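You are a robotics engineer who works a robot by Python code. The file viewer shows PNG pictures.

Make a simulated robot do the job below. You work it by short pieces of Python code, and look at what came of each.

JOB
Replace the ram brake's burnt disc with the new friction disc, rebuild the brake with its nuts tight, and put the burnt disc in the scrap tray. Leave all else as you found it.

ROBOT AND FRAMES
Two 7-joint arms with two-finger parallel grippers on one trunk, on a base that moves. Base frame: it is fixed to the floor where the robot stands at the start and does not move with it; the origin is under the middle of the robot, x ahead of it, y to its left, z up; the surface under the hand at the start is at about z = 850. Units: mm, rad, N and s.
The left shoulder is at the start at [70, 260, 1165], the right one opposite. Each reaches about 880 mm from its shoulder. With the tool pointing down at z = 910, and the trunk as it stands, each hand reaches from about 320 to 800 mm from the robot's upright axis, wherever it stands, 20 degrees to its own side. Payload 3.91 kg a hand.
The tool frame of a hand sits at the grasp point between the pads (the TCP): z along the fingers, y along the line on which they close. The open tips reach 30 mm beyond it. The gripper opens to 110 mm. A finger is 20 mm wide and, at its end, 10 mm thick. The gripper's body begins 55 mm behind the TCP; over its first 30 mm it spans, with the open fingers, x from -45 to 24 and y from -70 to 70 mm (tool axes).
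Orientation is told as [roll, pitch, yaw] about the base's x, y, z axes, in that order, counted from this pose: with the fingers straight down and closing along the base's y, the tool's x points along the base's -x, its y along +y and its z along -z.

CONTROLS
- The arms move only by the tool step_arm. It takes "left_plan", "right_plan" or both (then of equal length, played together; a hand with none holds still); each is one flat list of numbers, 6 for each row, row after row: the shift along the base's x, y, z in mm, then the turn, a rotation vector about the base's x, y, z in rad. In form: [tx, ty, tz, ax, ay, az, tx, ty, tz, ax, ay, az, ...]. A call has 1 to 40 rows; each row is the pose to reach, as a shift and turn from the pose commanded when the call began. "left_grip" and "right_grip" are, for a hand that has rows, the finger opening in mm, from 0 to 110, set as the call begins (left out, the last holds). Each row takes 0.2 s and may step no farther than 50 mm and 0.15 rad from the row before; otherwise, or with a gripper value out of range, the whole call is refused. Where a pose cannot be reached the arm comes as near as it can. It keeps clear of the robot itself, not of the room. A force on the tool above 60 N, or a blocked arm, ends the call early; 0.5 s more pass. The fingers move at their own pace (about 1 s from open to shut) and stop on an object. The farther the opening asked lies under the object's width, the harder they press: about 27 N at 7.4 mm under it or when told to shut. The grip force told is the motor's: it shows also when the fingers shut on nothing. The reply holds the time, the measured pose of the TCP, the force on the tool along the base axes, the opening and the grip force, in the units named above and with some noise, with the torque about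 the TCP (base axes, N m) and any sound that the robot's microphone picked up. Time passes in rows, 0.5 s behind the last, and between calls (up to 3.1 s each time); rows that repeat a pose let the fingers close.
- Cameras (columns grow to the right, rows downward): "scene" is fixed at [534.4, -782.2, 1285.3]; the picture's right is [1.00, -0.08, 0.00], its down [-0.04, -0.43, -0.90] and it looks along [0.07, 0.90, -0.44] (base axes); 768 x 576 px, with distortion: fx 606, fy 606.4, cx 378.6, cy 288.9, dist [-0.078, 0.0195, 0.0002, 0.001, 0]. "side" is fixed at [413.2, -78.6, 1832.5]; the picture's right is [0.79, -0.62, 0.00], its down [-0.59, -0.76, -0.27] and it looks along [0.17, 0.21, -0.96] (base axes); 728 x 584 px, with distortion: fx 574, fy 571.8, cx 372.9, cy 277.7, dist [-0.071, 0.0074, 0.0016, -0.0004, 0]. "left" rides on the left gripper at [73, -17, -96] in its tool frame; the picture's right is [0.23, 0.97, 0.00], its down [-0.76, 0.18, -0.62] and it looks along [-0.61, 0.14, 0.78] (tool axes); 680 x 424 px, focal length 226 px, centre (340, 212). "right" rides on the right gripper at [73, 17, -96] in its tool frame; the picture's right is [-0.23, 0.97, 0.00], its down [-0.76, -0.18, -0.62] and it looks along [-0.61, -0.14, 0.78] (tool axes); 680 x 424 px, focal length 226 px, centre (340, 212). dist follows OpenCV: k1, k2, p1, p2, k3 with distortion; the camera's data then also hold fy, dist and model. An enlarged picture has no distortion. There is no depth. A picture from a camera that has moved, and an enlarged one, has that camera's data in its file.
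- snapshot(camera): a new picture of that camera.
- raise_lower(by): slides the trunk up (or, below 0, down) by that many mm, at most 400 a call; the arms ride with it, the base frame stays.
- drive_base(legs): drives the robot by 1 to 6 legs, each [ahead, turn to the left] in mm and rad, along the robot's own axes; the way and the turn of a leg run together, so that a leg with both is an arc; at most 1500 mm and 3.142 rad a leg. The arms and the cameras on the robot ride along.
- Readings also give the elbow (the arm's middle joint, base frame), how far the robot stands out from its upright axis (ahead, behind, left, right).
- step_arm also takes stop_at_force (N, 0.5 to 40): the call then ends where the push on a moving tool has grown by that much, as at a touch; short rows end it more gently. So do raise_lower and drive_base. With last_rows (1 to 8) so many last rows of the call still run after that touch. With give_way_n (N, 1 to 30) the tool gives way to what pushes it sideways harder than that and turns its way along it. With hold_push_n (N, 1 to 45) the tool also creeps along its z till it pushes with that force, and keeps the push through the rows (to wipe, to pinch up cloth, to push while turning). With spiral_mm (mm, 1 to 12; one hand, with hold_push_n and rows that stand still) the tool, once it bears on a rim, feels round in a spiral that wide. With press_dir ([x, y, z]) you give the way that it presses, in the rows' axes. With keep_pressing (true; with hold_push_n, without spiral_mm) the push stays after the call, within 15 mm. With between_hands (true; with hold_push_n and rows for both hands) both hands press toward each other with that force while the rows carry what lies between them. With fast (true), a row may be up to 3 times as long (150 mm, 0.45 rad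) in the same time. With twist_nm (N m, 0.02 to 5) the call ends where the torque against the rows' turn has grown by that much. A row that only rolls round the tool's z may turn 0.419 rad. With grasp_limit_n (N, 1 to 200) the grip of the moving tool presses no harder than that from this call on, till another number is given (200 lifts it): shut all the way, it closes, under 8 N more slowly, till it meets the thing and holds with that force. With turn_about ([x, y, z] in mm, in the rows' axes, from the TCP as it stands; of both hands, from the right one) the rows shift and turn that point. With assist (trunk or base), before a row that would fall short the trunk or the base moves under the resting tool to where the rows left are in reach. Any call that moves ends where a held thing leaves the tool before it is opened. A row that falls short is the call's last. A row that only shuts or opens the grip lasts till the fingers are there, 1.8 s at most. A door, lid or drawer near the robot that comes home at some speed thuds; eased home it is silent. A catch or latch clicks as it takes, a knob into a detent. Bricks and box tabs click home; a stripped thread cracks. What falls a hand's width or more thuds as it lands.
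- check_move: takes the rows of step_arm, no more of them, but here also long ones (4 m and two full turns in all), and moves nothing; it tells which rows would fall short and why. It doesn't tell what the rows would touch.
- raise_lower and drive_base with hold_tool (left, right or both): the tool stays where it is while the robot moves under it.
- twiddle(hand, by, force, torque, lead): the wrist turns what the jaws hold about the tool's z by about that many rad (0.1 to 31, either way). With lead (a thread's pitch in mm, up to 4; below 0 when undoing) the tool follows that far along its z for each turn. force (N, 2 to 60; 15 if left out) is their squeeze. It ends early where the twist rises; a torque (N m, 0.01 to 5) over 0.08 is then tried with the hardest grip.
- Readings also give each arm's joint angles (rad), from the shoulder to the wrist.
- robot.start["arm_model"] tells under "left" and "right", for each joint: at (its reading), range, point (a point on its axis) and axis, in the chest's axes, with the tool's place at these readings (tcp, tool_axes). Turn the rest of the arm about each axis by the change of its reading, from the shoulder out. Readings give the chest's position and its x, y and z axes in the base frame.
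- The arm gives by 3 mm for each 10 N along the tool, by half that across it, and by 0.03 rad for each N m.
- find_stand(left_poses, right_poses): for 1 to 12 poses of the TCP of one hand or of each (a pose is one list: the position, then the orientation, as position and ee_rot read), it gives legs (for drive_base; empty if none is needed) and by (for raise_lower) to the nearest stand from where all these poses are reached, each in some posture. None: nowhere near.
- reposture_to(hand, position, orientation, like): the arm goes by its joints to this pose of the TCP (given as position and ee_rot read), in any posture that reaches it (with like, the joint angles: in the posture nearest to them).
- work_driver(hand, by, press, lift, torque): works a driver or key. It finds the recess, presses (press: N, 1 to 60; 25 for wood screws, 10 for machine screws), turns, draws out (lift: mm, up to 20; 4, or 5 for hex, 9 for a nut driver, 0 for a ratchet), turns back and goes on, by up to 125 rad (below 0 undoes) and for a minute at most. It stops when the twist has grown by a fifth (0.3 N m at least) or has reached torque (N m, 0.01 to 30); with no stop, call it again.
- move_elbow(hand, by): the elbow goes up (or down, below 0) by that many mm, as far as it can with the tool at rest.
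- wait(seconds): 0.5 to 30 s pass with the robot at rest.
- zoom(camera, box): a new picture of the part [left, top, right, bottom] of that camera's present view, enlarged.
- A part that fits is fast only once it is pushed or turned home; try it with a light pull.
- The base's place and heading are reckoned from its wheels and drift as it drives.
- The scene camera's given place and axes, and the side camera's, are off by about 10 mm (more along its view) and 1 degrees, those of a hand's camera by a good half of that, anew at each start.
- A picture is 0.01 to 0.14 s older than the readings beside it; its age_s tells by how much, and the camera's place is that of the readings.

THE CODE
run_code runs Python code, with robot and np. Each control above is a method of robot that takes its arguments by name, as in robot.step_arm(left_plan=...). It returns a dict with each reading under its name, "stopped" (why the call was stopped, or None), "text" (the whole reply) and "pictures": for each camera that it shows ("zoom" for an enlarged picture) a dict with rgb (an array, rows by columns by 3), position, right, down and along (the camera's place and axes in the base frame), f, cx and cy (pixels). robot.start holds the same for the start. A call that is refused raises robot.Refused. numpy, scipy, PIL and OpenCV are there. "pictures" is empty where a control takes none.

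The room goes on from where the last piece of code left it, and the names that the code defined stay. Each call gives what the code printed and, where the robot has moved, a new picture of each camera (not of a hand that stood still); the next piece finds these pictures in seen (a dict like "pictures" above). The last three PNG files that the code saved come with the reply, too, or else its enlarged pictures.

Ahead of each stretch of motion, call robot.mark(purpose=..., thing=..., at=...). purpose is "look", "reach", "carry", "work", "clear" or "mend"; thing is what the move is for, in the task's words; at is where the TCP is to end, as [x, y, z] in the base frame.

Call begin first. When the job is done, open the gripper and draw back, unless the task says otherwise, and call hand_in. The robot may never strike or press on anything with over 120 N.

Request:
begin()

```text
The code runs in /workdir/runs/start0.
t: 0.0
left_position: [505.3, 382.4, 1073.0]
left_ee_rot: [-0.002, 0.001, 0.0]
left_force: [0.1, 0.0, -1.0]
left_ft_torque: [0.0, 0.01, 0.02]
left_grip_width: 110.0
left_finger_force: 0.0
left_joint angles: [2.285, 0.78, -2.133, 1.756, -1.459, 0.471, 2.431]
left_elbow: [299.0, 509.8, 1341.4]
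right_position: [457.0, -5.3, 1121.2]
right_ee_rot: [0.0, 0.002, -0.002]
right_force: [0.4, -0.3, -0.3]
right_ft_torque: [0.02, 0.0, 0.0]
right_grip_width: 110.2
right_finger_force: 0.0
right_joint angles: [2.327, 0.01, -1.883, 1.686, -1.169, 0.716, -3.011]
right_elbow: [350.4, -232.7, 1417.3]
trunk travel left (down, up): [-675.0, 265.0]
robot x, y, heading: [5.1, -1.0, -0.001]
stands out: [559.0, 284.0, 590.0, 324.0]
chest position: [0.2, -0.5, 1165.4]
chest axes: [[1.0, 0.0, -0.0002], [0.0, 1.0, -0.0002], [0.0002, 0.0002, 1.0]]
at 0 s; pictures: scene, right, left, side
```

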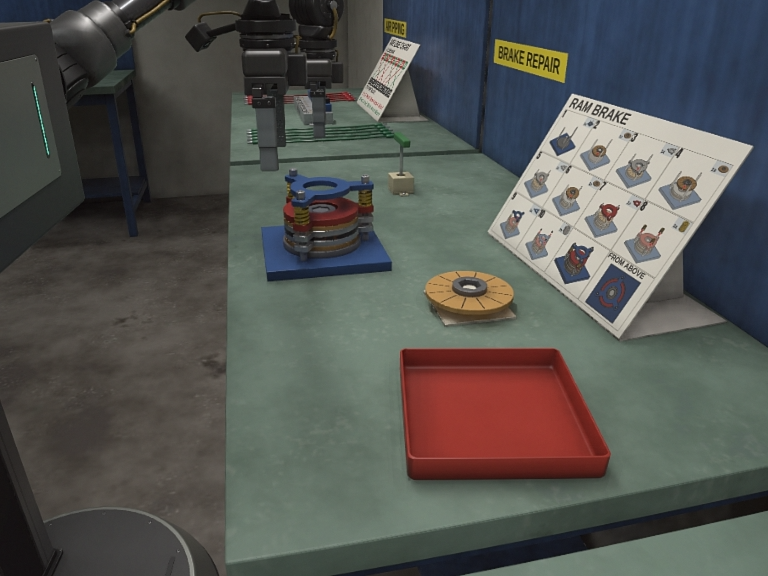

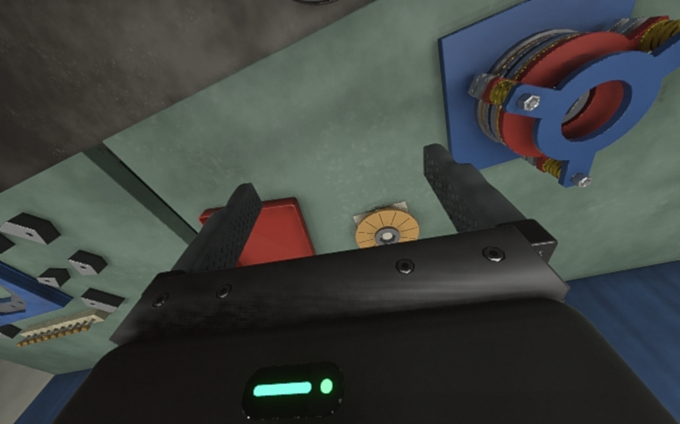

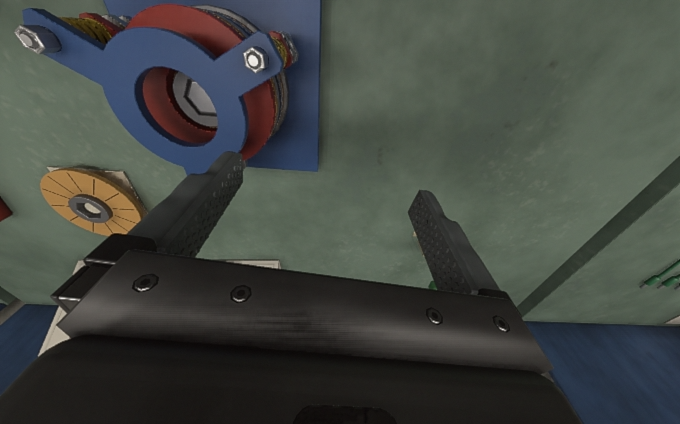

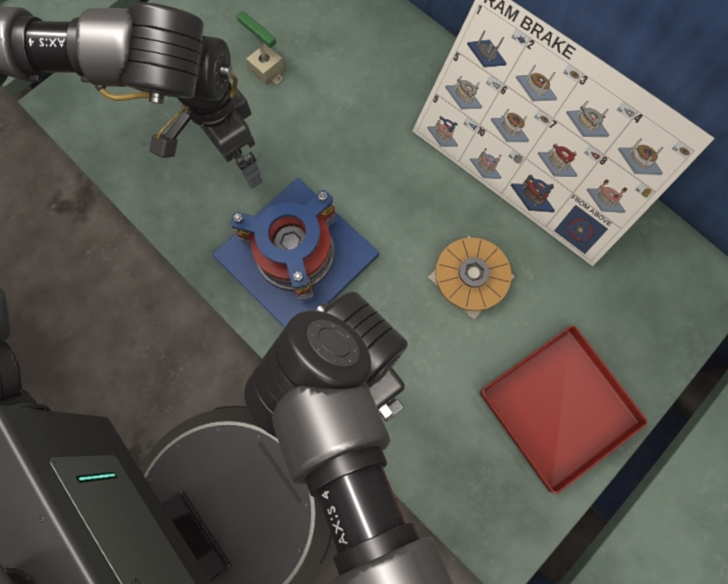

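```python
from PIL import Image
import cv2, json
def save(p,name):
    Image.fromarray(np.asarray(p['rgb']).astype(np.uint8)).save(name)
def zoom(cam,box,name=None):
    r=robot.zoom(camera=cam,box=box)
    p=r['pictures']['zoom']
    if name: save(p,name)
    return p
z1=zoom('scene',[480,85,760,345],'a.png')
z2=zoom('side',[405,0,720,270],'b.png')
z3=zoom('scene',[250,160,400,285],'c.png')
print(z1['rgb'].shape, {k:v for k,v in z1.items() if k!='rgb'})
print(robot.start.keys())
print(robot.start['arm_model'])
```

```text
(576, 768, 3) {'position': array([ 534.4, -782.2, 1285.3]), 'right': array([ 0.9967, -0.0813,  0.    ]), 'down': array([-0.0354, -0.4342, -0.9001]), 'along': array([ 0.0732,  0.8971, -0.4356]), 'f': 1297.5, 'cx': -106.2, 'cy': 452.5, 'age_s': 0.111}
dict_keys(['stopped', 'text', 't', 'left_position', 'left_ee_rot', 'left_force', 'left_ft_torque', 'left_grip_width', 'left_finger_force', 'left_joint angles', 'left_elbow', 'right_position', 'right_ee_rot', 'right_force', 'right_ft_torque', 'right_grip_width', 'right_finger_force', 'right_joint angles', 'right_elbow', 'trunk travel left (down, up)', 'robot x, y, heading', 'stands out', 'chest position', 'chest axes', 'pictures', 'arm_model'])
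{'left': {'at': [2.28376, 0.78034, -2.13209, 1.75615, -1.45997, 0.47176, 2.43159], 'range': [[-1.15192, 2.96706], [-0.40143, 2.56563], [-2.56563, 2.56563], [0.03491, 2.51327], [-1.46608, 1.46608], [-2.00713, 2.00713], [-3.00197, 3.00197]], 'point': [[69.8, 187.6, 0.1], [69.8, 259.9, 0.1], [130.8, 339.8, 52.9], [297.9, 507.5, 175.7], [478.1, 358.2, 167.0], [504.8, 381.1, 97.9], [504.8, 381.2, 42.9]], 'axis': [[0.0, -1.0, -0.0002], [-0.6543, -0.0001, 0.7563], [-0.5375, -0.7034, -0.4651], [0.2706, 0.3785, -0.8852], [-0.6754, -0.5805, -0.4547], [-0.6518, 0.7584, 0.0], [-0.0003, -0.0002, 1.0]], 'slides': [False, False, False, False, False, False, False], 'tcp': [504.9, 381.2, -92.1], 'tool_axes': [[-1.0, 0.0001, -0.0003], [0.0001, 1.0, 0.0002], [0.0003, 0.0002, -1.0]]}, 'right': {'at': [2.32687, 0.01065, -1.88338, 1.68616, -1.16955, 0.71593, -3.00999], 'range': [[-1.15192, 2.96706], [-0.40143, 2.56563], [-2.56563, 2.56563], [0.03491, 2.51327], [-1.46608, 1.46608], [-2.00713, 2.00713], [-3.00197, 3.00197]], 'point': [[69.8, -188.0, 0.1], [69.8, -260.4, 0.0], [152.4, -261.6, 77.9], [351.8, -234.9, 253.0], [405.9, -12.2, 205.0], [456.3, -5.5, 146.6], [456.4, -5.5, 91.6]], 'axis': [[0.0, -1.0, -0.0002], [0.6862, 0.0001, -0.7274], [0.7274, -0.0107, 0.6862], [-0.6506, 0.3074, 0.6944], [0.7477, 0.099, 0.6566], [-0.1316, 0.9913, 0.0004], [0.0003, 0.0004, -1.0]], 'slides': [False, False, False, False, False, False, False], 'tcp': [456.4, -5.4, -43.4], 'tool_axes': [[-1.0, -0.0003, -0.0003], [-0.0003, 1.0, 0.0004], [0.0003, 0.0004, -1.0]]}}
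at 0 s; pictures: a.png, b.png, c.png
```

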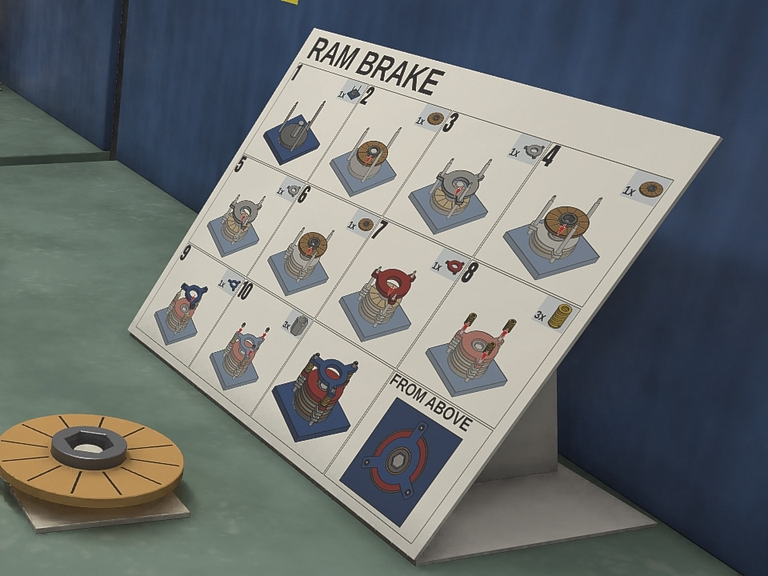

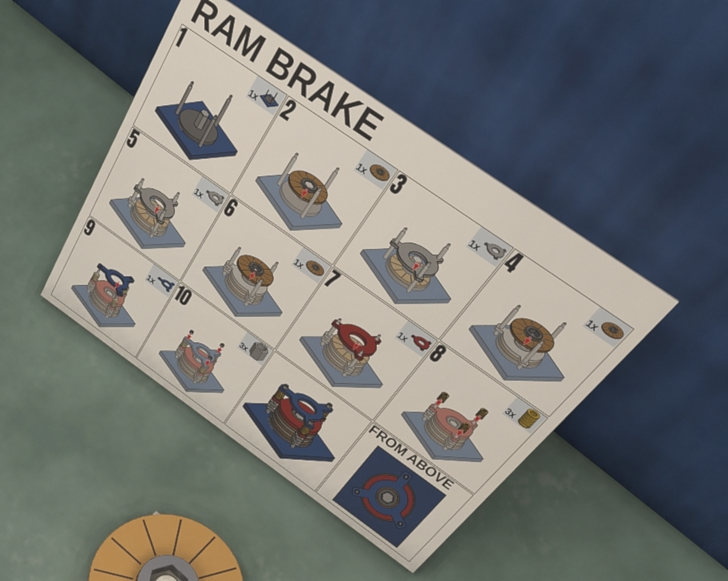

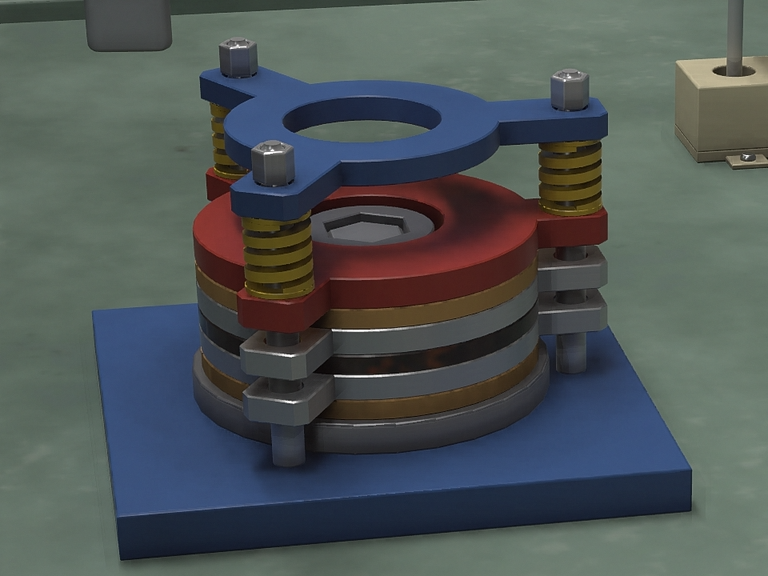

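```python
z1=zoom('scene',[365,125,435,205],'a.png')
z2=zoom('side',[210,170,385,330],'b.png')
z3=zoom('side',[215,0,315,100],'c.png')
```

```text
at 0 s; pictures: a.png, b.png, c.png
```

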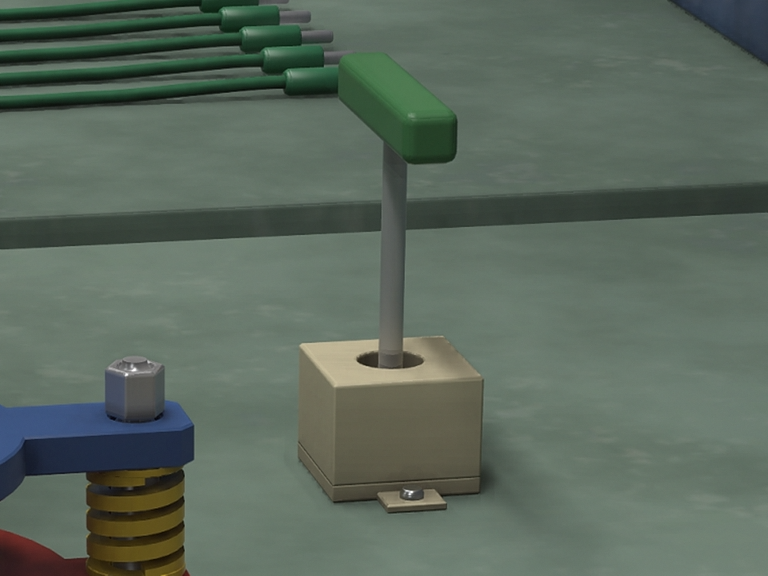

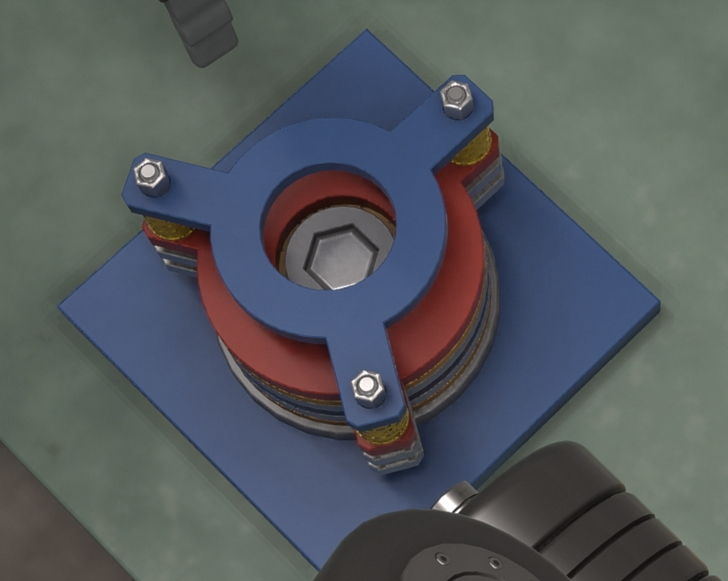

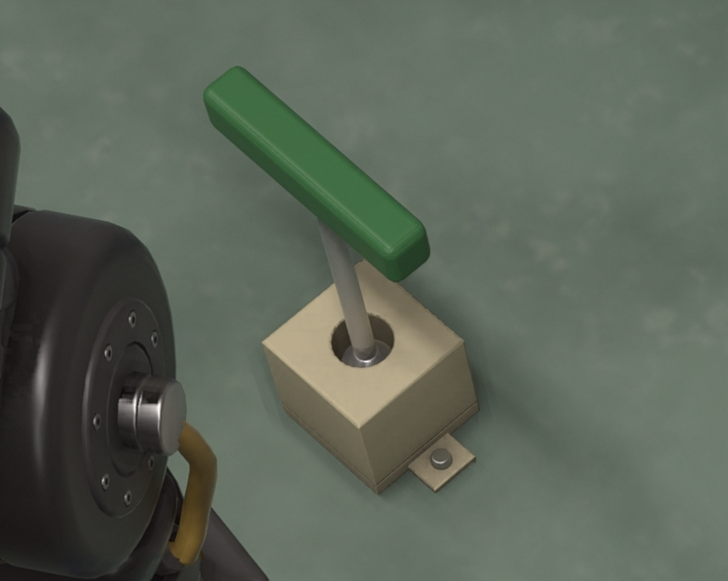

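```python
z1=zoom('side',[420,70,580,215],'a.png')
z2=zoom('side',[530,110,690,260],'b.png')
z3=zoom('scene',[415,255,525,335],'c.png')
```

```text
at 0 s; pictures: a.png, b.png, c.png
```

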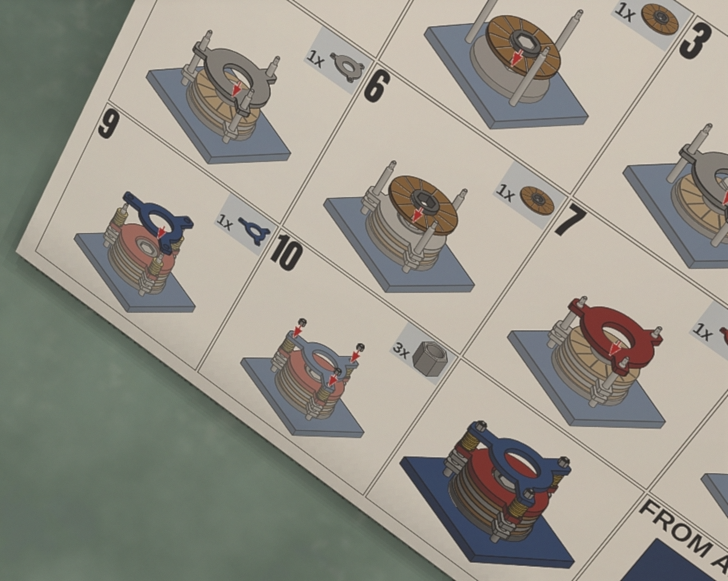

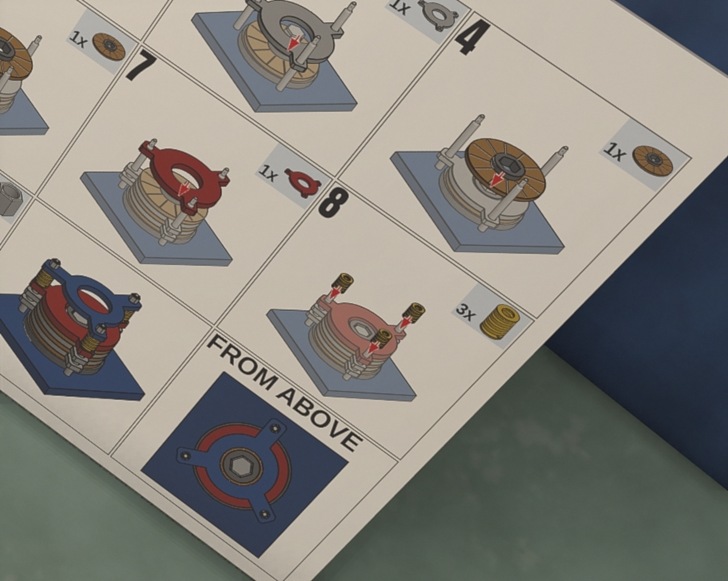

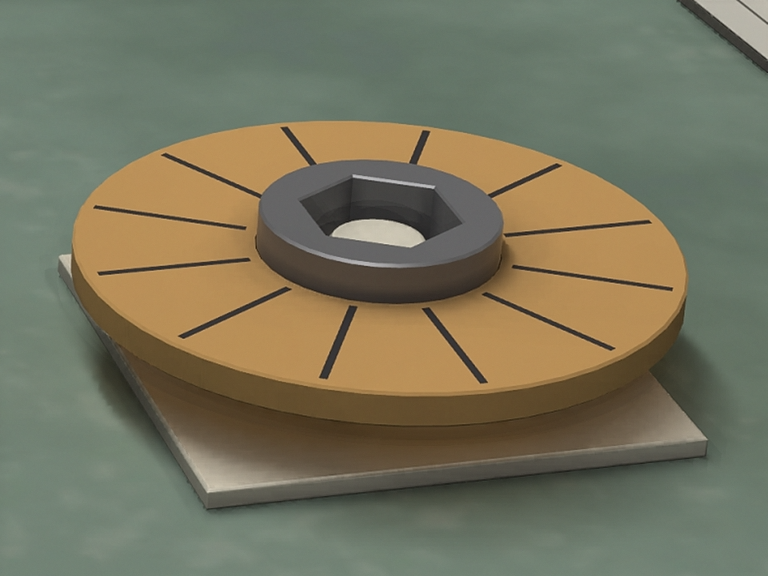

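```python
Z={}
Z['L0']=zoom('left',[0,0,330,206],'a.png')
Z['R0']=zoom('right',[430,0,680,200],'b.png')
Z['S0']=zoom('scene',[250,160,400,285])
Z['T0']=zoom('side',[210,170,385,330])
Z['L0b']=zoom('left',[130,120,520,363],'c.png')
for k in Z: print(k,Z[k]['rgb'].shape,{a:b for a,b in Z[k].items() if a!='rgb'})
for k,p in robot.start['pictures'].items(): print(k,{a:b for a,b in p.items() if a!='rgb'})
```

```text
L0 (424, 680, 3) {'position': array([ 432.6,  364.4, 1167.3]), 'right': array([-0.2285,  0.9736, -0.0019]), 'down': array([0.7601, 0.1796, 0.6245]), 'along': array([ 0.6084,  0.1412, -0.781 ]), 'f': 464.8, 'cx': 699.8, 'cy': 436.3, 'age_s': 0.11}
R0 (424, 680, 3) {'position': array([ 384. ,   12.1, 1216.5]), 'right': array([2.282e-01, 9.736e-01, 9.000e-04]), 'down': array([ 0.7611, -0.179 ,  0.6235]), 'along': array([ 0.6071, -0.1417, -0.7819]), 'f': 478.8, 'cx': -40.8, 'cy': 449.4, 'age_s': 0.117}
S0 (576, 768, 3) {'position': array([ 534.4, -782.2, 1285.3]), 'right': array([ 0.9967, -0.0813,  0.    ]), 'down': array([-0.0354, -0.4342, -0.9001]), 'along': array([ 0.0732,  0.8971, -0.4356]), 'f': 2773.0, 'cx': 631.4, 'cy': 593.8, 'age_s': 0.111}
T0 (581, 728, 3) {'position': array([ 413.2,  -78.6, 1832.5]), 'right': array([ 0.7879, -0.6158,  0.    ]), 'down': array([-0.5929, -0.7586, -0.27  ]), 'along': array([ 0.1663,  0.2127, -0.9629]), 'f': 2060.4, 'cx': 637.0, 'cy': 391.8, 'age_s': 0.133}
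L0b (424, 680, 3) {'position': array([ 432.6,  364.4, 1167.3]), 'right': array([-0.2285,  0.9736, -0.0019]), 'down': array([0.7601, 0.1796, 0.6245]), 'along': array([ 0.6084,  0.1412, -0.781 ]), 'f': 393.8, 'cx': 366.2, 'cy': 160.6, 'age_s': 0.11}
scene {'position': array([ 534.4, -782.2, 1285.3]), 'right': array([ 0.9967, -0.0813,  0.    ]), 'down': array([-0.0354, -0.4342, -0.9001]), 'along': array([ 0.0732,  0.8971, -0.4356]), 'f': 606.0, 'cx': 378.6, 'cy': 288.9, 'fy': 606.4, 'dist': array([-0.078 ,  0.0195,  0.0002,  0.001 ,  0.    ]), 'model': 'radial', 'age_s': 0.111}
right {'position': array([ 384. ,   12.1, 1216.5]), 'right': array([2.282e-01, 9.736e-01, 9.000e-04]), 'down': array([ 0.7611, -0.179 ,  0.6235]), 'along': array([ 0.6071, -0.1417, -0.7819]), 'f': 225.8, 'cx': 340.0, 'cy': 212.0, 'age_s': 0.117}
left {'position': array([ 432.6,  364.4, 1167.3]), 'right': array([-0.2285,  0.9736, -0.0019]), 'down': array([0.7601, 0.1796, 0.6245]), 'along': array([ 0.6084,  0.1412, -0.781 ]), 'f': 225.8, 'cx': 340.0, 'cy': 212.0, 'age_s': 0.11}
side {'position': array([ 413.2,  -78.6, 1832.5]), 'right': array([ 0.7879, -0.6158,  0.    ]), 'down': array([-0.5929, -0.7586, -0.27  ]), 'along': array([ 0.1663,  0.2127, -0.9629]), 'f': 574.0, 'cx': 372.9, 'cy': 277.7, 'fy': 571.8, 'dist': array([-0.071 ,  0.0074,  0.0016, -0.0004,  0.    ]), 'model': 'radial', 'age_s': 0.133}
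at 0 s; pictures: a.png, b.png, c.png
```

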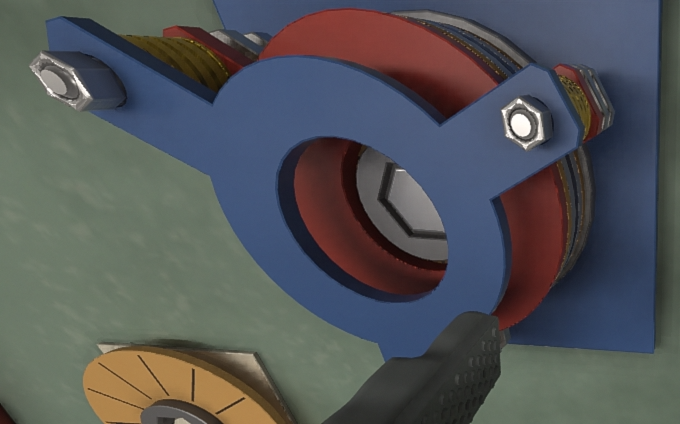

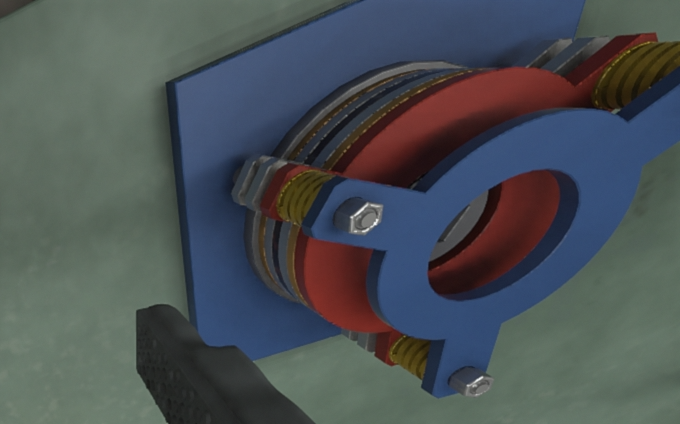

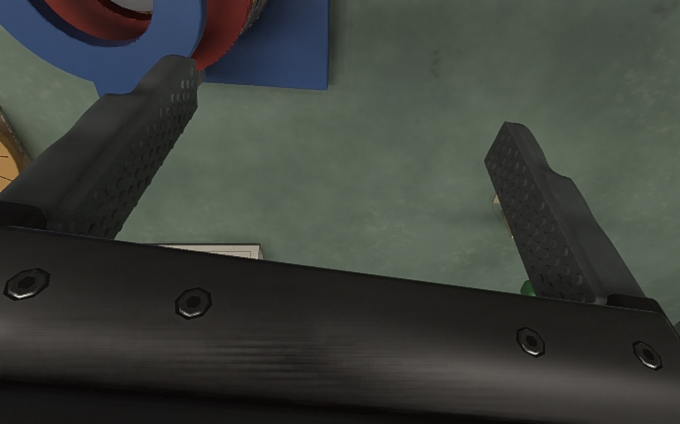

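```python
from scipy.spatial.transform import Rotation as Rot
from scipy.optimize import least_squares
def Rc(p): return np.array([p['right'],p['down'],p['along']],float).T
def nrm(p,uv):
    uv=np.array(uv,float)
    if 'dist' in p:
        K=np.array([[p['f'],0,p['cx']],[0,p['fy'],p['cy']],[0,0,1]])
        return cv2.undistortPoints(uv.reshape(1,1,2),K,np.array(p['dist'])).ravel()
    return np.array([(uv[0]-p['cx'])/p['f'],(uv[1]-p['cy'])/p['f']])
def ray(p,uv):
    n=nrm(p,uv); d=Rc(p)@np.array([n[0],n[1],1]); return np.array(p['position'],float),d/np.linalg.norm(d)
def tri(obs):
    A=np.zeros((3,3));b=np.zeros(3);rs=[ray(p,uv) for p,uv in obs]
    for o,d in rs:
        M=np.eye(3)-np.outer(d,d);A+=M;b+=M@o
    X=np.linalg.solve(A,b)
    return X,[round(float(np.linalg.norm(np.cross(X-o,d))),1) for o,d in rs]
def onz(p,uv,z):
    o,d=ray(p,uv); return o+d*(z-o[2])/d[2]
np.set_printoptions(precision=2,suppress=True,linewidth=160)
S0,T0,L0,R0=Z['S0'],Z['T0'],Z['L0'],Z['R0']
pts={'A':[(S0,(272,147)),(T0,(368,386)),(L0,(54,80)),(R0,(368,217))],
'B':[(S0,(569,74)),(T0,(456,94)),(R0,(481,385))],
'C':[(S0,(238,42)),(T0,(149,172)),(L0,(520,124))],
'P1':[(S0,(118,515)),(R0,(175,82))],'P2':[(S0,(691,470)),(T0,(660,301))],'P3':[(S0,(93,311)),(T0,(59,306))],'P4':[(T0,(366,30)),(L0,(655,352))]}
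for k,v in pts.items(): print(k,*tri(v))
sp=robot.start['pictures']
for k,a,b in [('disc',(469,285),(474,271)),('handle',(401,140),(256,28)),('tray1',(400,350),(481,392)),('tray2',(558,348),(573,325)),('tray3',(609,455),(647,422)),('tray4',(407,459),(555,492)),('card1',(488,233),(413,130)),('card2',(620,338),(593,265)),('card3',(752,146),(713,138))]:
    print(k,*tri([(sp['scene'],a),(sp['side'],b)]))
```

```text
A [477.19 177.61 994.8 ] [9.2, 7.3, 2.9, 6.3]
B [585.64 262.26 994.44] [11.8, 6.6, 6.7]
C [ 458.94  314.42 1001.15] [8.2, 7.7, 0.8]
P1 [421.62 129.07 880.15] [4.1, 4.1]
P2 [624.95 162.58 875.13] [9.0, 9.0]
P3 [390.39 338.92 882.08] [7.3, 7.3]
P4 [588.76 367.68 879.6 ] [2.5, 2.5]
disc [729.64  31.9  888.92] [8.9, 8.9]
handle [690.06 602.21 987.88] [9.0, 9.0]
tray1 [ 605.98 -131.26  880.76] [8.8, 8.8]
tray2 [ 805.2  -145.5   880.66] [10.6, 10.6]
tray3 [ 790.29 -342.36  878.18] [8.7, 8.7]
tray4 [ 594.01 -325.41  875.5 ] [5.8, 5.8]
card1 [832.22 320.29 861.44] [9.5, 9.5]
card2 [918.82 -89.86 856.82] [9.8, 9.8]
card3 [1066.52  -60.2  1115.18] [10.8, 10.8]
at 0 s; pictures: none, as the robot has not moved
```

```python
Z['S1']=zoom('scene',[240,85,360,175],'a.png')
Z['T1']=zoom('side',[200,110,300,190],'b.png')
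Z['T2']=zoom('side',[345,355,445,435],'c.png')
```

```text
at 0 s; pictures: a.png, b.png, c.png
```

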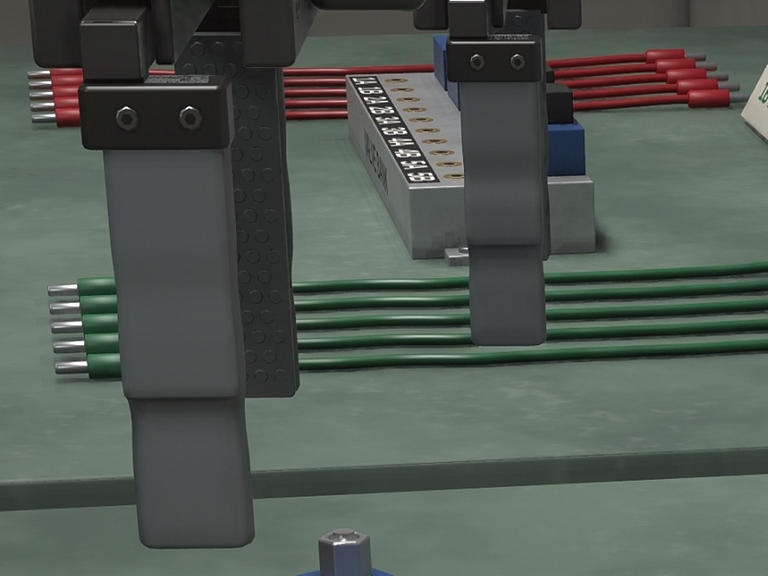

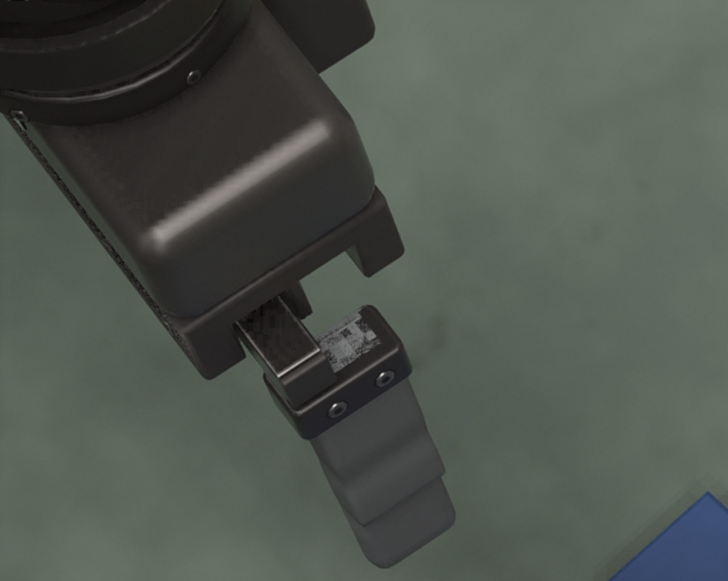

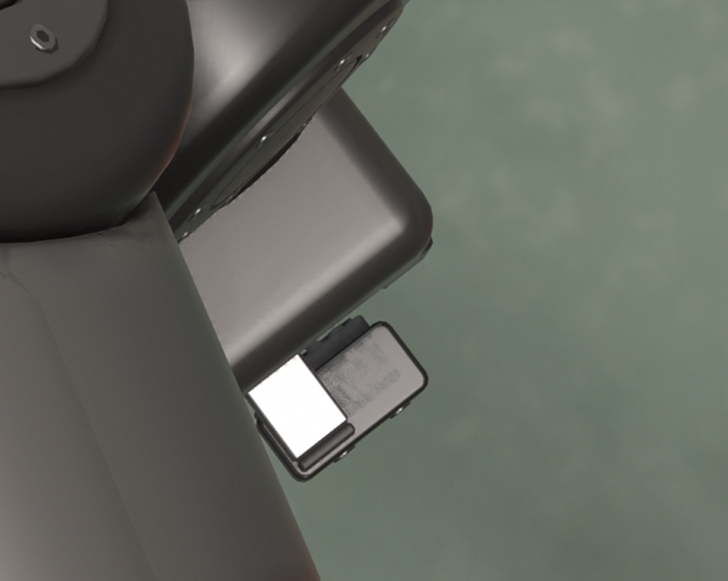

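```python
Z['L1']=zoom('left',[150,140,290,227],'a.png')
Z['L2']=zoom('left',[370,180,510,267],'b.png')
Z['R1']=zoom('right',[180,170,320,257],'c.png')
Z['R2']=zoom('right',[390,135,530,222])
```

```text
at 0 s; pictures: a.png, b.png, c.png
```

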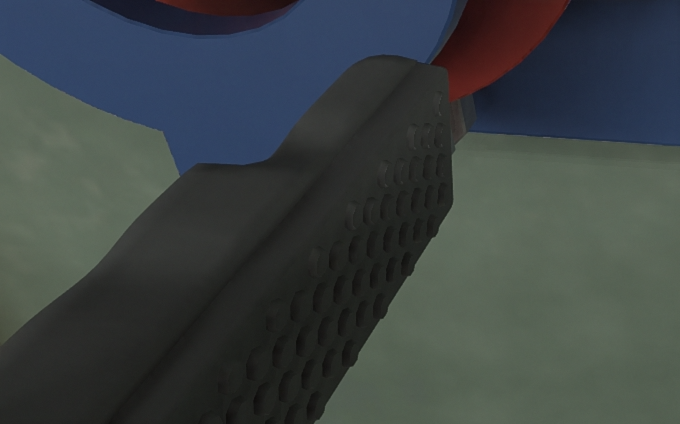

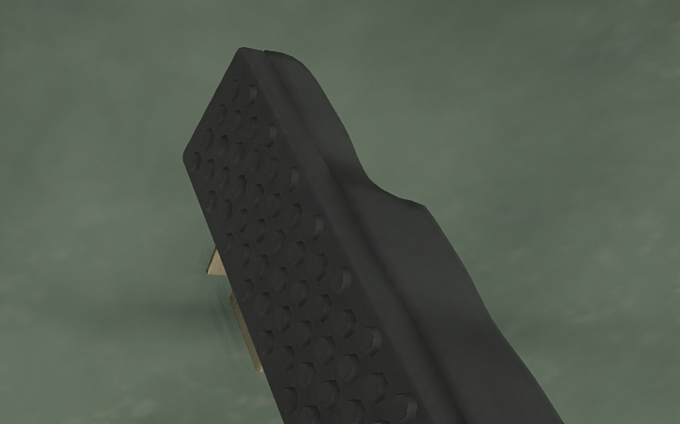

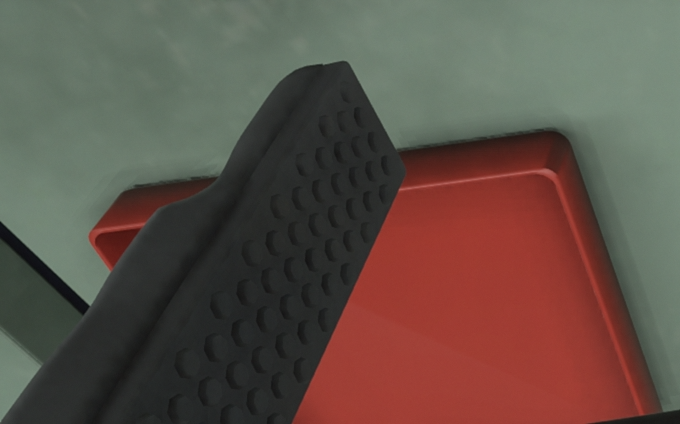

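```python
save(Z['R2'],'a.png')
Z['S2']=zoom('scene',[275,160,385,243],'b.png')
Z['S3']=zoom('scene',[275,200,385,283],'c.png')
```

```text
at 0 s; pictures: a.png, b.png, c.png
```

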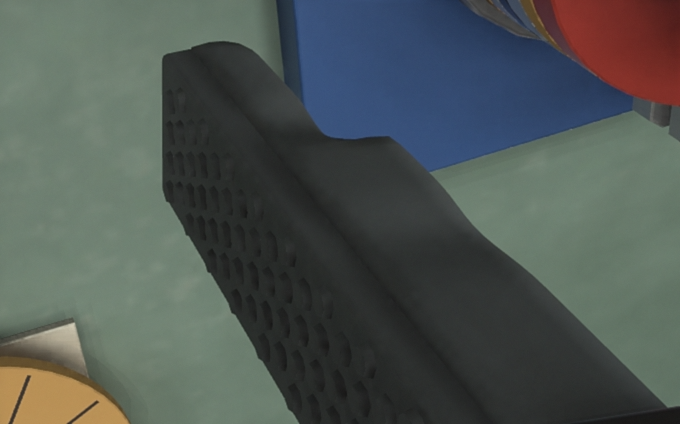

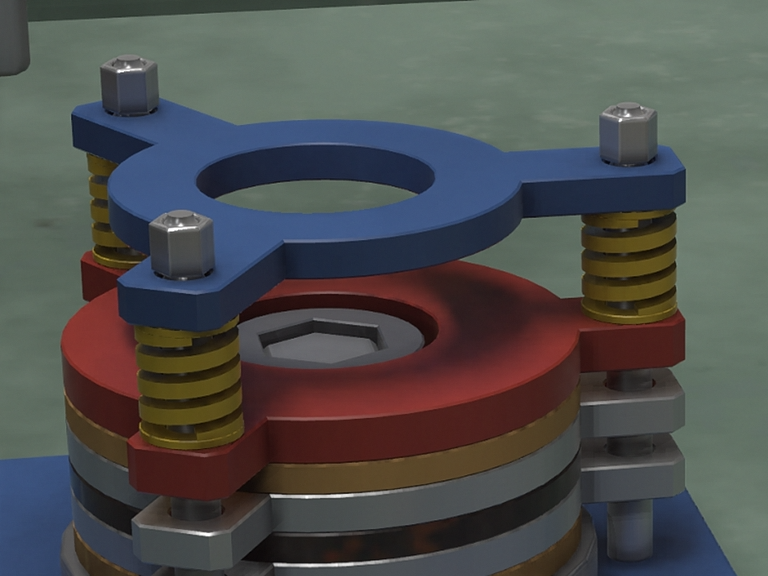

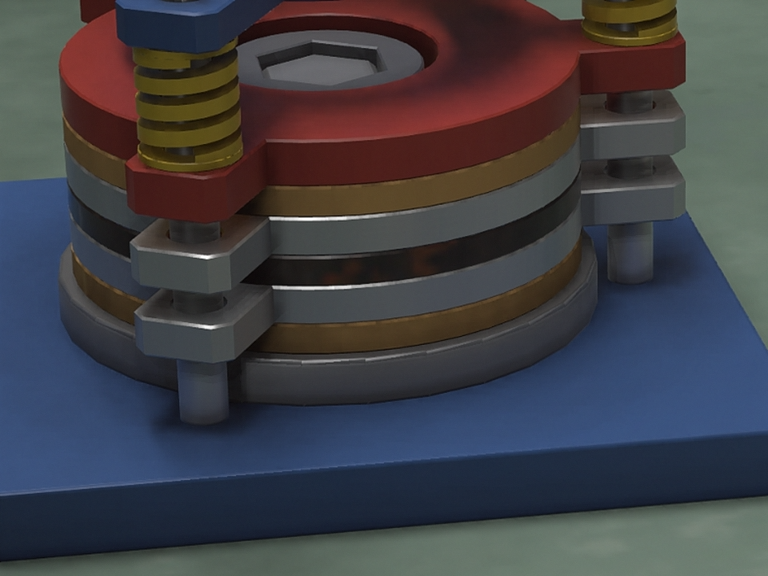

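```python
R0T=np.diag([-1.,1,-1])
def toolR(rpy): return Rot.from_euler('xyz',rpy).as_matrix()@R0T
def pose(r,h): return np.array(r[h+'_position'],float),toolR(r[h+'_ee_rot'])
st=robot.start
# poses by key
POSE={'L@0':pose(st,'left'),'R@0':pose(st,'right')}
CAMT={}
for h,k in (('left','L@0'),('right','R@0')):
    p=st['pictures'][h];t,R=POSE[k]
    print(R.T@(p['position']-t), R.T@Rc(p))
OBS=[] # cam, posekey, normalized xy, sigma(norm), point
def ob(cam,pk,p,uv,name,s=1.5):
    OBS.append((cam,pk,np.array(p['position'],float),Rot.from_matrix(Rc(p)).as_matrix(),nrm(p,uv),s/p['f'],name))
S1,S2,S3,T1,T2=[Z[k] for k in ('S1','S2','S3','T1','T2')]
def sc(p,uv,n,s=1.5): ob('scene',None,p,uv,n,s)
def sd(p,uv,n,s=1.5): ob('side',None,p,uv,n,s)
sc(S2,(179,215),'A');sc(S2,(628,105),'B');sc(S2,(128,58),'C')
sd(T0,(368,386),'A');sd(T0,(456,94),'B');sd(T0,(149,172),'C')
ob('left','L@0',L0,(54,80),'A');ob('left','L@0',L0,(520,124),'C')
ob('right','R@0',R0,(368,217),'A');ob('right','R@0',R0,(481,385),'B')
sc(S0,(118,516),'P1');sc(S0,(691,470),'P2');sc(S0,(93,311),'P3');sc(S0,(120,560),'P1b');sc(S0,(691,511),'P2b')
sd(T0,(660,301),'P2');sd(T0,(59,306),'P3');sd(T0,(366,30),'P4')
ob('left','L@0',L0,(655,352),'P4');ob('right','R@0',R0,(175,82),'P1');ob('right','R@0',R0,(166,83),'P1b')
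for p,uv,t in [(Z['L1'],(447,66),(1,-1)),(Z['L1'],(453,204),(-1,-1)),(Z['L2'],(241,45),(1,1)),(Z['L2'],(182,157),(-1,1))]: ob('left','L@0',p,uv,('tip','L@0',t[0],t[1],55.),3)
for p,uv,t in [(Z['R1'],(346,60),(1,-1)),(Z['R1'],(407,175),(-1,-1)),(Z['R2'],(163,54),(1,1)),(Z['R2'],(163,191),(-1,1))]: ob('right','R@0',p,uv,('tip','R@0',t[0],t[1],55.),3)
sc(S1,(197,548),('tool','R@0',0,-64,30),4);sc(S1,(508,345),('tool','L@0',0,-64,30),3);sc(S1,(300,397),('tip','R@0',-1,1,55.),4)
sd(T1,(418,547),('tool','L@0',0,-64,29),5)
for p,uv,k,s,f in [(S1,(126,118),'R@0',1,sc),(S1,(190,118),'R@0',-1,sc),(S1,(476,61),'L@0',1,sc),(S1,(517,61),'L@0',-1,sc),(T1,(337,409),'L@0',1,sd),(T1,(385,378),'L@0',-1,sd),(T2,(343,455),'R@0',1,sd),(T2,(399,410),'R@0',-1,sd)]:
    f(p,uv,('scr',k,s),2.5)
Z['S4']=zoom('scene',[415,255,525,335]);Z['T4']=zoom('side',[420,225,530,325],'a.png');Z['S5']=zoom('scene',[365,125,435,205]);Z['T5']=zoom('side',[215,0,315,100])
Z['L4']=zoom('left',[20,150,160,250],'b.png');Z['R4']=zoom('right',[335,185,435,255],'c.png')
```

```text
[ 72.79 -18.19 -94.19] [[ 0.23 -0.76 -0.61]
 [ 0.97  0.18  0.14]
 [ 0.   -0.63  0.78]]
[ 73.23  17.25 -95.15] [[-0.23 -0.76 -0.61]
 [ 0.97 -0.18 -0.14]
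 [-0.   -0.63  0.78]]
at 0 s; pictures: a.png, b.png, c.png
```

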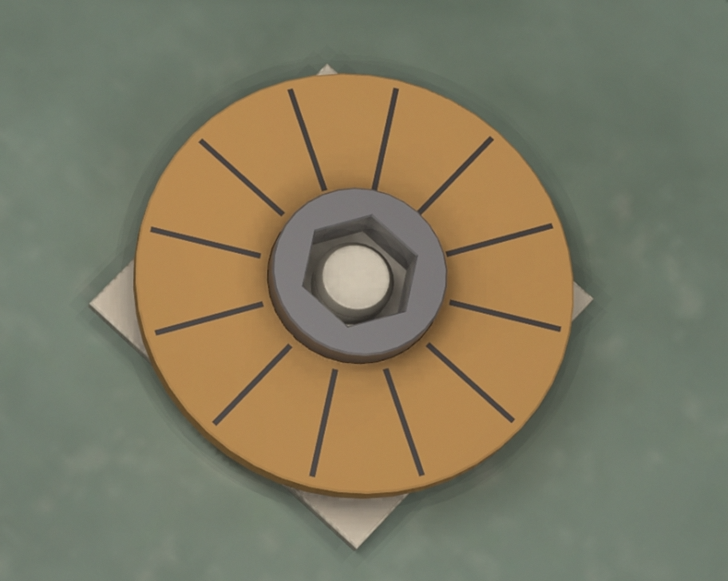

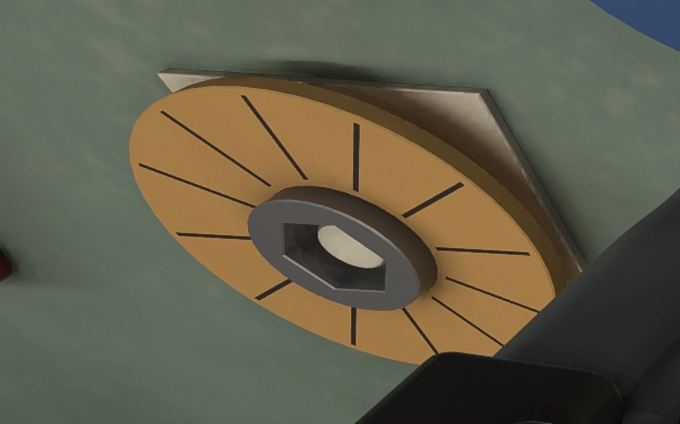

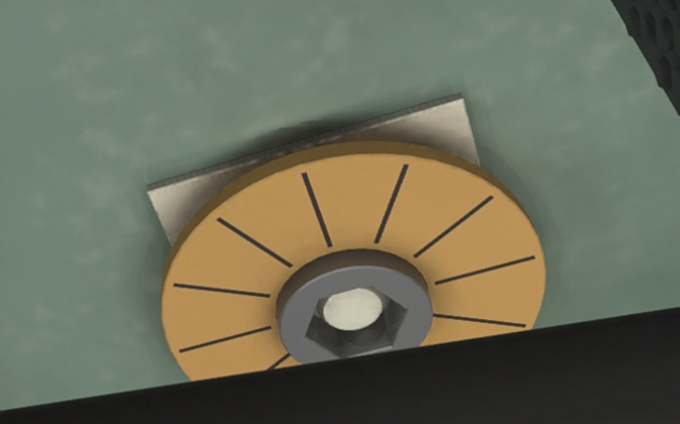

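```python
S4,T4,L4,R4,S5,T5=[Z[k] for k in ('S4','T4','L4','R4','S5','T5')]
sc(S4,(207,493),'Q1');sd(T4,(357,549),'Q1');ob('left','L@0',L4,(158,73),'Q1');ob('right','R@0',R4,(147,190),'Q1')
sc(S4,(707,440),'Q2');sd(T4,(593,298),'Q2')
sc(S4,(58,257),'Q3',2.5);sd(T4,(89,304),'Q3');ob('left','L@0',L4,(483,93),'Q3');ob('right','R@0',R4,(463,98),'Q3')
# groove outer ends on new disc, index k counterclockwise seen from above
side_g=[(552,226),(491,138),(396,89),(291,90),(200,140),(151,229),(156,332),(215,424),(313,476),(422,475),(513,421),(561,329)]
for k,uv in enumerate(side_g):
    X=onz(T4,uv,885); print(k,X,end='; ')
print()
scene_g=[(673,290),(650,222),(559,165),(427,131),(284,127),(163,154),(95,207),(98,273),(181,337),(323,378),(484,382),(613,349)]
for k,uv in enumerate(scene_g):
    X=onz(S4,uv,885); print(k,X,end='; ')
print()
left_g=[(529,254),(462,184),(357,124),(243,96),(161,111),(139,164),(177,234),(257,299),(353,345)]
for k,uv in enumerate(left_g):
    X=onz(L4,uv,885); print(k,X,end='; ')
print()
right_g=[(525,325),(535,258),(492,197),(406,165),(304,173),(218,219),(174,285),(180,351)]
for k,uv in enumerate(right_g):
    X=onz(R4,uv,885); print(k,X,end='; ')
```

```text
0 [776.37   6.64 885.  ]; 1 [780.37  38.84 885.  ]; 2 [768.02  68.4  885.  ]; 3 [742.68  87.79 885.  ]; 4 [710.61  92.55 885.  ]; 5 [680.92  80.04 885.  ]; 6 [661.59  54.5  885.  ]; 7 [657.29  22.14 885.  ]; 8 [669.86  -7.63 885.  ]; 9 [695.3  -27.13 885.  ]; 10 [727.2  -31.34 885.  ]; 11 [757.14 -19.   885.  ]; 
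0 [797.15   4.29 885.  ]; 1 [801.5   37.81 885.  ]; 2 [789.11  69.03 885.  ]; 3 [763.44  90.   885.  ]; 4 [730.89  94.92 885.  ]; 5 [700.35  82.31 885.  ]; 6 [680.44  55.47 885.  ]; 7 [675.91  22.44 885.  ]; 8 [688.47  -8.99 885.  ]; 9 [714.29 -29.63 885.  ]; 10 [746.79 -34.05 885.  ]; 11 [777.04 -21.71 885.  ]; 
0 [723.57  96.11 885.  ]; 1 [694.17  83.2  885.  ]; 2 [675.13  57.47 885.  ]; 3 [671.79  25.17 885.  ]; 4 [684.62  -4.59 885.  ]; 5 [710.82 -23.91 885.  ]; 6 [743.18 -27.77 885.  ]; 7 [772.71 -14.74 885.  ]; 8 [791.98  11.02 885.  ]; 
0 [746.08  88.36 885.  ]; 1 [715.13  92.33 885.  ]; 2 [685.32  79.63 885.  ]; 3 [666.02  54.16 885.  ]; 4 [661.96  22.95 885.  ]; 5 [674.57  -6.21 885.  ]; 6 [700.   -25.19 885.  ]; 7 [731.61 -28.88 885.  ];
at 0 s; pictures: none, as the robot has not moved
```

```python
for k,uv in enumerate(side_g): sd(T4,uv,('g',k))
for k,uv in enumerate(scene_g): sc(S4,uv,('g',k))
for k,uv in enumerate(left_g): ob('left','L@0',L4,uv,('g',(k+4)%12))
for k,uv in enumerate(right_g): ob('right','R@0',R4,uv,('g',(k+3)%12))
# holder
sc(S5,(332,386),'H1',2);sc(S5,(483,377),'H2',2);sc(S5,(300,345),'H3',2);sc(S5,(449,337),'H4',2)
sd(T5,(360,428),'H1',2);sd(T5,(464,340),'H2',2);sd(T5,(262,342),'H3',2);sd(T5,(363,259),'H4',4)
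sc(S5,(411,490),'Hs',2);sd(T5,(441,457),'Hs',2)
sc(S5,(432,116),'G1',4);sc(S5,(364,56),'G2',4);sd(T5,(409,241),'G1',4);sd(T5,(224,81),'G2',4)
for n,a,b in [('c1',(488,233),(413,130)),('c3',(752,146),(713,138))]:
    pass
Z['S6']=zoom('scene',[480,85,760,345]);Z['T6']=zoom('side',[405,0,720,270])
sc(Z['S6'],(128,329),'c1');sd(Z['T6'],(41,294),'c1');sc(Z['S6'],(721,136),'c3');sd(Z['T6'],(678,301),'c3');sc(Z['S6'],(415,559),'c2');sd(Z['T6'],(413,571),'c2')
CAMS=['scene','side','left','right']
SOL={}
EXTRA=[]
def solve(verbose=True):
    names=sorted({o[6] for o in OBS if isinstance(o[6],str)})
    pks=sorted(POSE)
    x0=[];idx={}
    def add(n,v):
        idx[n]=slice(len(x0),len(x0)+len(v)); x0.extend(SOL.get(n,v))
    for c in CAMS: add(c,[0]*6)
    for k in pks: add(k,[0]*6)
    for n in names:
        if n in SOL: add(n,SOL[n]); continue
        A=np.eye(3)*1e-6;b=np.array([500,200,900.])*1e-6
        for o in OBS:
            if o[6]==n:
                d=o[3]@np.r_[o[4],1];d/=np.linalg.norm(d);M=np.eye(3)-np.outer(d,d);A+=M;b+=M@o[2]
        add(n,np.linalg.solve(A,b))
    add('gr',[725,30,885,62,-0.45]);add('scr',[5.5,-75,-45]);add('tipg',[10,0,30])
    def P(x,n):
        if isinstance(n,str): return x[idx[n]]
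        if n[0]=='g':
            g=x[idx['gr']];a=g[4]+n[1]*np.pi/6; return np.array([g[0]+g[3]*np.cos(a),g[1]+g[3]*np.sin(a),g[2]])
        t,R=POSE[n[1]];d=x[idx[n[1]]];R=Rot.from_rotvec(d[3:]).as_matrix()@R;t=t+d[:3]
        if n[0]=='tip': g=x[idx['tipg']]; v=np.array([n[2]*g[0],n[3]*(n[4]+g[1]),g[2]])
        elif n[0]=='tool': v=np.array(n[2:5],float)
        elif n[0]=='scr': g=x[idx['scr']]; v=np.array([n[2]*g[0],g[1],g[2]])
        return t+R@v
    def res(x,split=False):
        r=[];cc={}
        for cam,pk,t,R,n,s,name in OBS:
            key=(cam,pk)
            if key not in cc:
                c=x[idx[cam]]
                if pk is not None:
                    tt,RR=POSE[pk];d=x[idx[pk]];RR=Rot.from_rotvec(d[3:]).as_matrix()@RR;tt=tt+d[:3]
                    t=tt+RR@HC[cam][0];R=RR@HC[cam][1]
                cc[key]=(t+R@c[:3],R@Rot.from_rotvec(c[3:]).as_matrix())
            t2,R2=cc[key]
            q=R2.T@(P(x,name)-t2); r.extend((q[:2]/q[2]-n)/s)
        no=len(r)
        for c in CAMS:
            v=x[idx[c]];k=1 if c in('scene','side') else 0.55
            r.extend(v/(k*np.array([7,7,14,.012,.012,.012])))
        for k in pks: r.extend(x[idx[k]]/np.array(PSIG.get(k,[.6,.6,.6,.0015,.0015,.0015])))
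        r.extend((x[idx['tipg']]-[10,0,30])/np.array([.5,.5,.5]))
        p=lambda n:x[idx[n]]
        r.extend([(p('A')[2]-p('B')[2])/.2,(p('A')[2]-p('C')[2])/.2])
        for a in ('P2','P3','P4'): r.append((p(a)[2]-p('P1')[2])/.2)
        for a in ('Q2','Q3'): r.append((p(a)[2]-p('Q1')[2])/.2)
        for a in ('H2','H3','H4'): r.append((p(a)[2]-p('H1')[2])/.2)
        r.extend((p('P1')-p('P1b'))[:2]/.2);r.extend((p('P2')-p('P2b'))[:2]/.2);r.append((p('P1b')[2]-p('P2b')[2])/.2)
        r.append((p('c1')[2]-p('c2')[2])/.3)
        for f in EXTRA: r.extend(f(p))
        return (np.array(r),no) if split else np.array(r)
    s=least_squares(res,np.array(x0,float),loss='soft_l1',f_scale=2,x_scale='jac')
    for n in idx: SOL[n]=s.x[idx[n]].copy()
    cov=np.linalg.pinv(s.jac.T@s.jac);sdv=np.sqrt(np.diag(cov))
    r,no=res(s.x,True)
    if verbose:
        print('rms',np.sqrt(np.mean(r[:no]**2)))
        for i,o in enumerate(OBS):
            if np.hypot(*r[2*i:2*i+2])>2.5: print('  big',o[0],o[1],o[6],r[2*i:2*i+2])
        for n in idx:
            if verbose is True or n in verbose:
                v=SOL[n].copy();e=sdv[idx[n]].copy()
                if len(v)==6: v[3:]*=1000;e[3:]*=1000
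                print(n,v,'+-',e)
PSIG={}
HC={}
for h,k,sy in (('left','L@0',-1),('right','R@0',1)):
    p=st['pictures'][h];t,R=POSE[k]
    al=np.array([-0.607,-0.141*sy,0.782]);al/=np.linalg.norm(al)
    rt=np.cross([0,0,1.],al);rt/=np.linalg.norm(rt)
    if rt[1]<0: rt=-rt
    dn=np.cross(al,rt)
    HC[h]=(np.array([73,17.*sy,-96]),np.array([rt,dn,al]).T)
    print(h,Rot.from_matrix(HC[h][1].T@R.T@Rc(p)).as_rotvec()*1000)
solve()
```

```text
left [-3.12  1.25 -1.89]
right [-2.25  1.    0.85]
rms 0.3637479286788805
scene [  0.49  -4.47  13.81 -11.83  -8.93 -12.8 ] +- [1.83 1.48 3.13 1.39 1.78 1.59]
side [  3.88   0.94   0.84   6.88   0.77 -14.11] +- [2.2  2.58 2.22 2.8  2.55 1.83]
left [ 4.2  -2.68  0.48  1.34  2.92  6.05] +- [0.42 0.54 0.78 2.88 2.33 2.07]
right [ 2.05  3.3  -2.57  7.82  2.16 -1.94] +- [0.57 0.56 0.79 2.74 3.03 2.26]
L@0 [ 0.04 -0.11 -0.22  0.35  0.12 -0.2 ] +- [0.54 0.59 0.53 1.46 1.43 1.41]
R@0 [-0.06  0.1   0.21 -0.14  0.   -0.1 ] +- [0.53 0.59 0.52 1.42 1.45 1.41]
A [475.81 180.53 989.25] +- [0.58 0.72 0.72]
B [584.82 267.09 989.28] +- [0.74 0.94 0.74]
C [455.87 317.63 989.3 ] +- [0.65 0.73 0.73]
G1 [692.18 571.23 979.52] +- [1.5  2.56 1.85]
G2 [679.2  658.29 979.54] +- [1.6  2.95 1.99]
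H1 [664.23 587.29 889.15] +- [1.27 1.92 1.31]
H2 [713.87 595.07 889.16] +- [1.35 1.96 1.32]
H3 [657.3  636.84 889.13] +- [1.31 2.07 1.32]
H4 [707.65 643.82 889.14] +- [1.49 2.65 1.32]
Hs [690.03 583.92 855.14] +- [1.33 2.09 1.54]
P1 [417.42 136.86 866.51] +- [0.72 0.99 0.99]
P1b [417.4  136.85 849.52] +- [0.73 0.99 1.06]
P2 [624.87 167.18 866.5 ] +- [0.9  1.07 1.  ]
P2b [624.89 167.19 849.54] +- [0.9  1.09 1.06]
P3 [387.19 343.92 866.51] +- [0.89 1.2  1.  ]
P4 [593.4  374.67 866.5 ] +- [1.09 1.06 1.01]
Q1 [684.   -27.18 853.63] +- [1.05 1.07 1.01]
Q2 [792.92 -10.8  853.66] +- [1.33 1.17 1.03]
Q3 [668.02  81.99 853.57] +- [0.97 0.91 1.01]
c1 [828.78 328.97 855.47] +- [1.71 1.97 1.57]
c2 [919.37 -81.43 855.46] +- [1.97 1.8  1.56]
c3 [1065.18  -49.47 1115.95] +- [2.4 1.7 1.4]
gr [730.45  35.23 877.75  62.92  -0.38] +- [1.08 0.95 0.94 0.2  0.  ]
scr [  5.57 -70.61 -48.62] +- [0.17 0.89 0.64]
tipg [ 9.84  0.63 29.88] +- [0.16 0.3  0.44]
at 0 s; pictures: 031_zoom.png, 032_zoom.png
```

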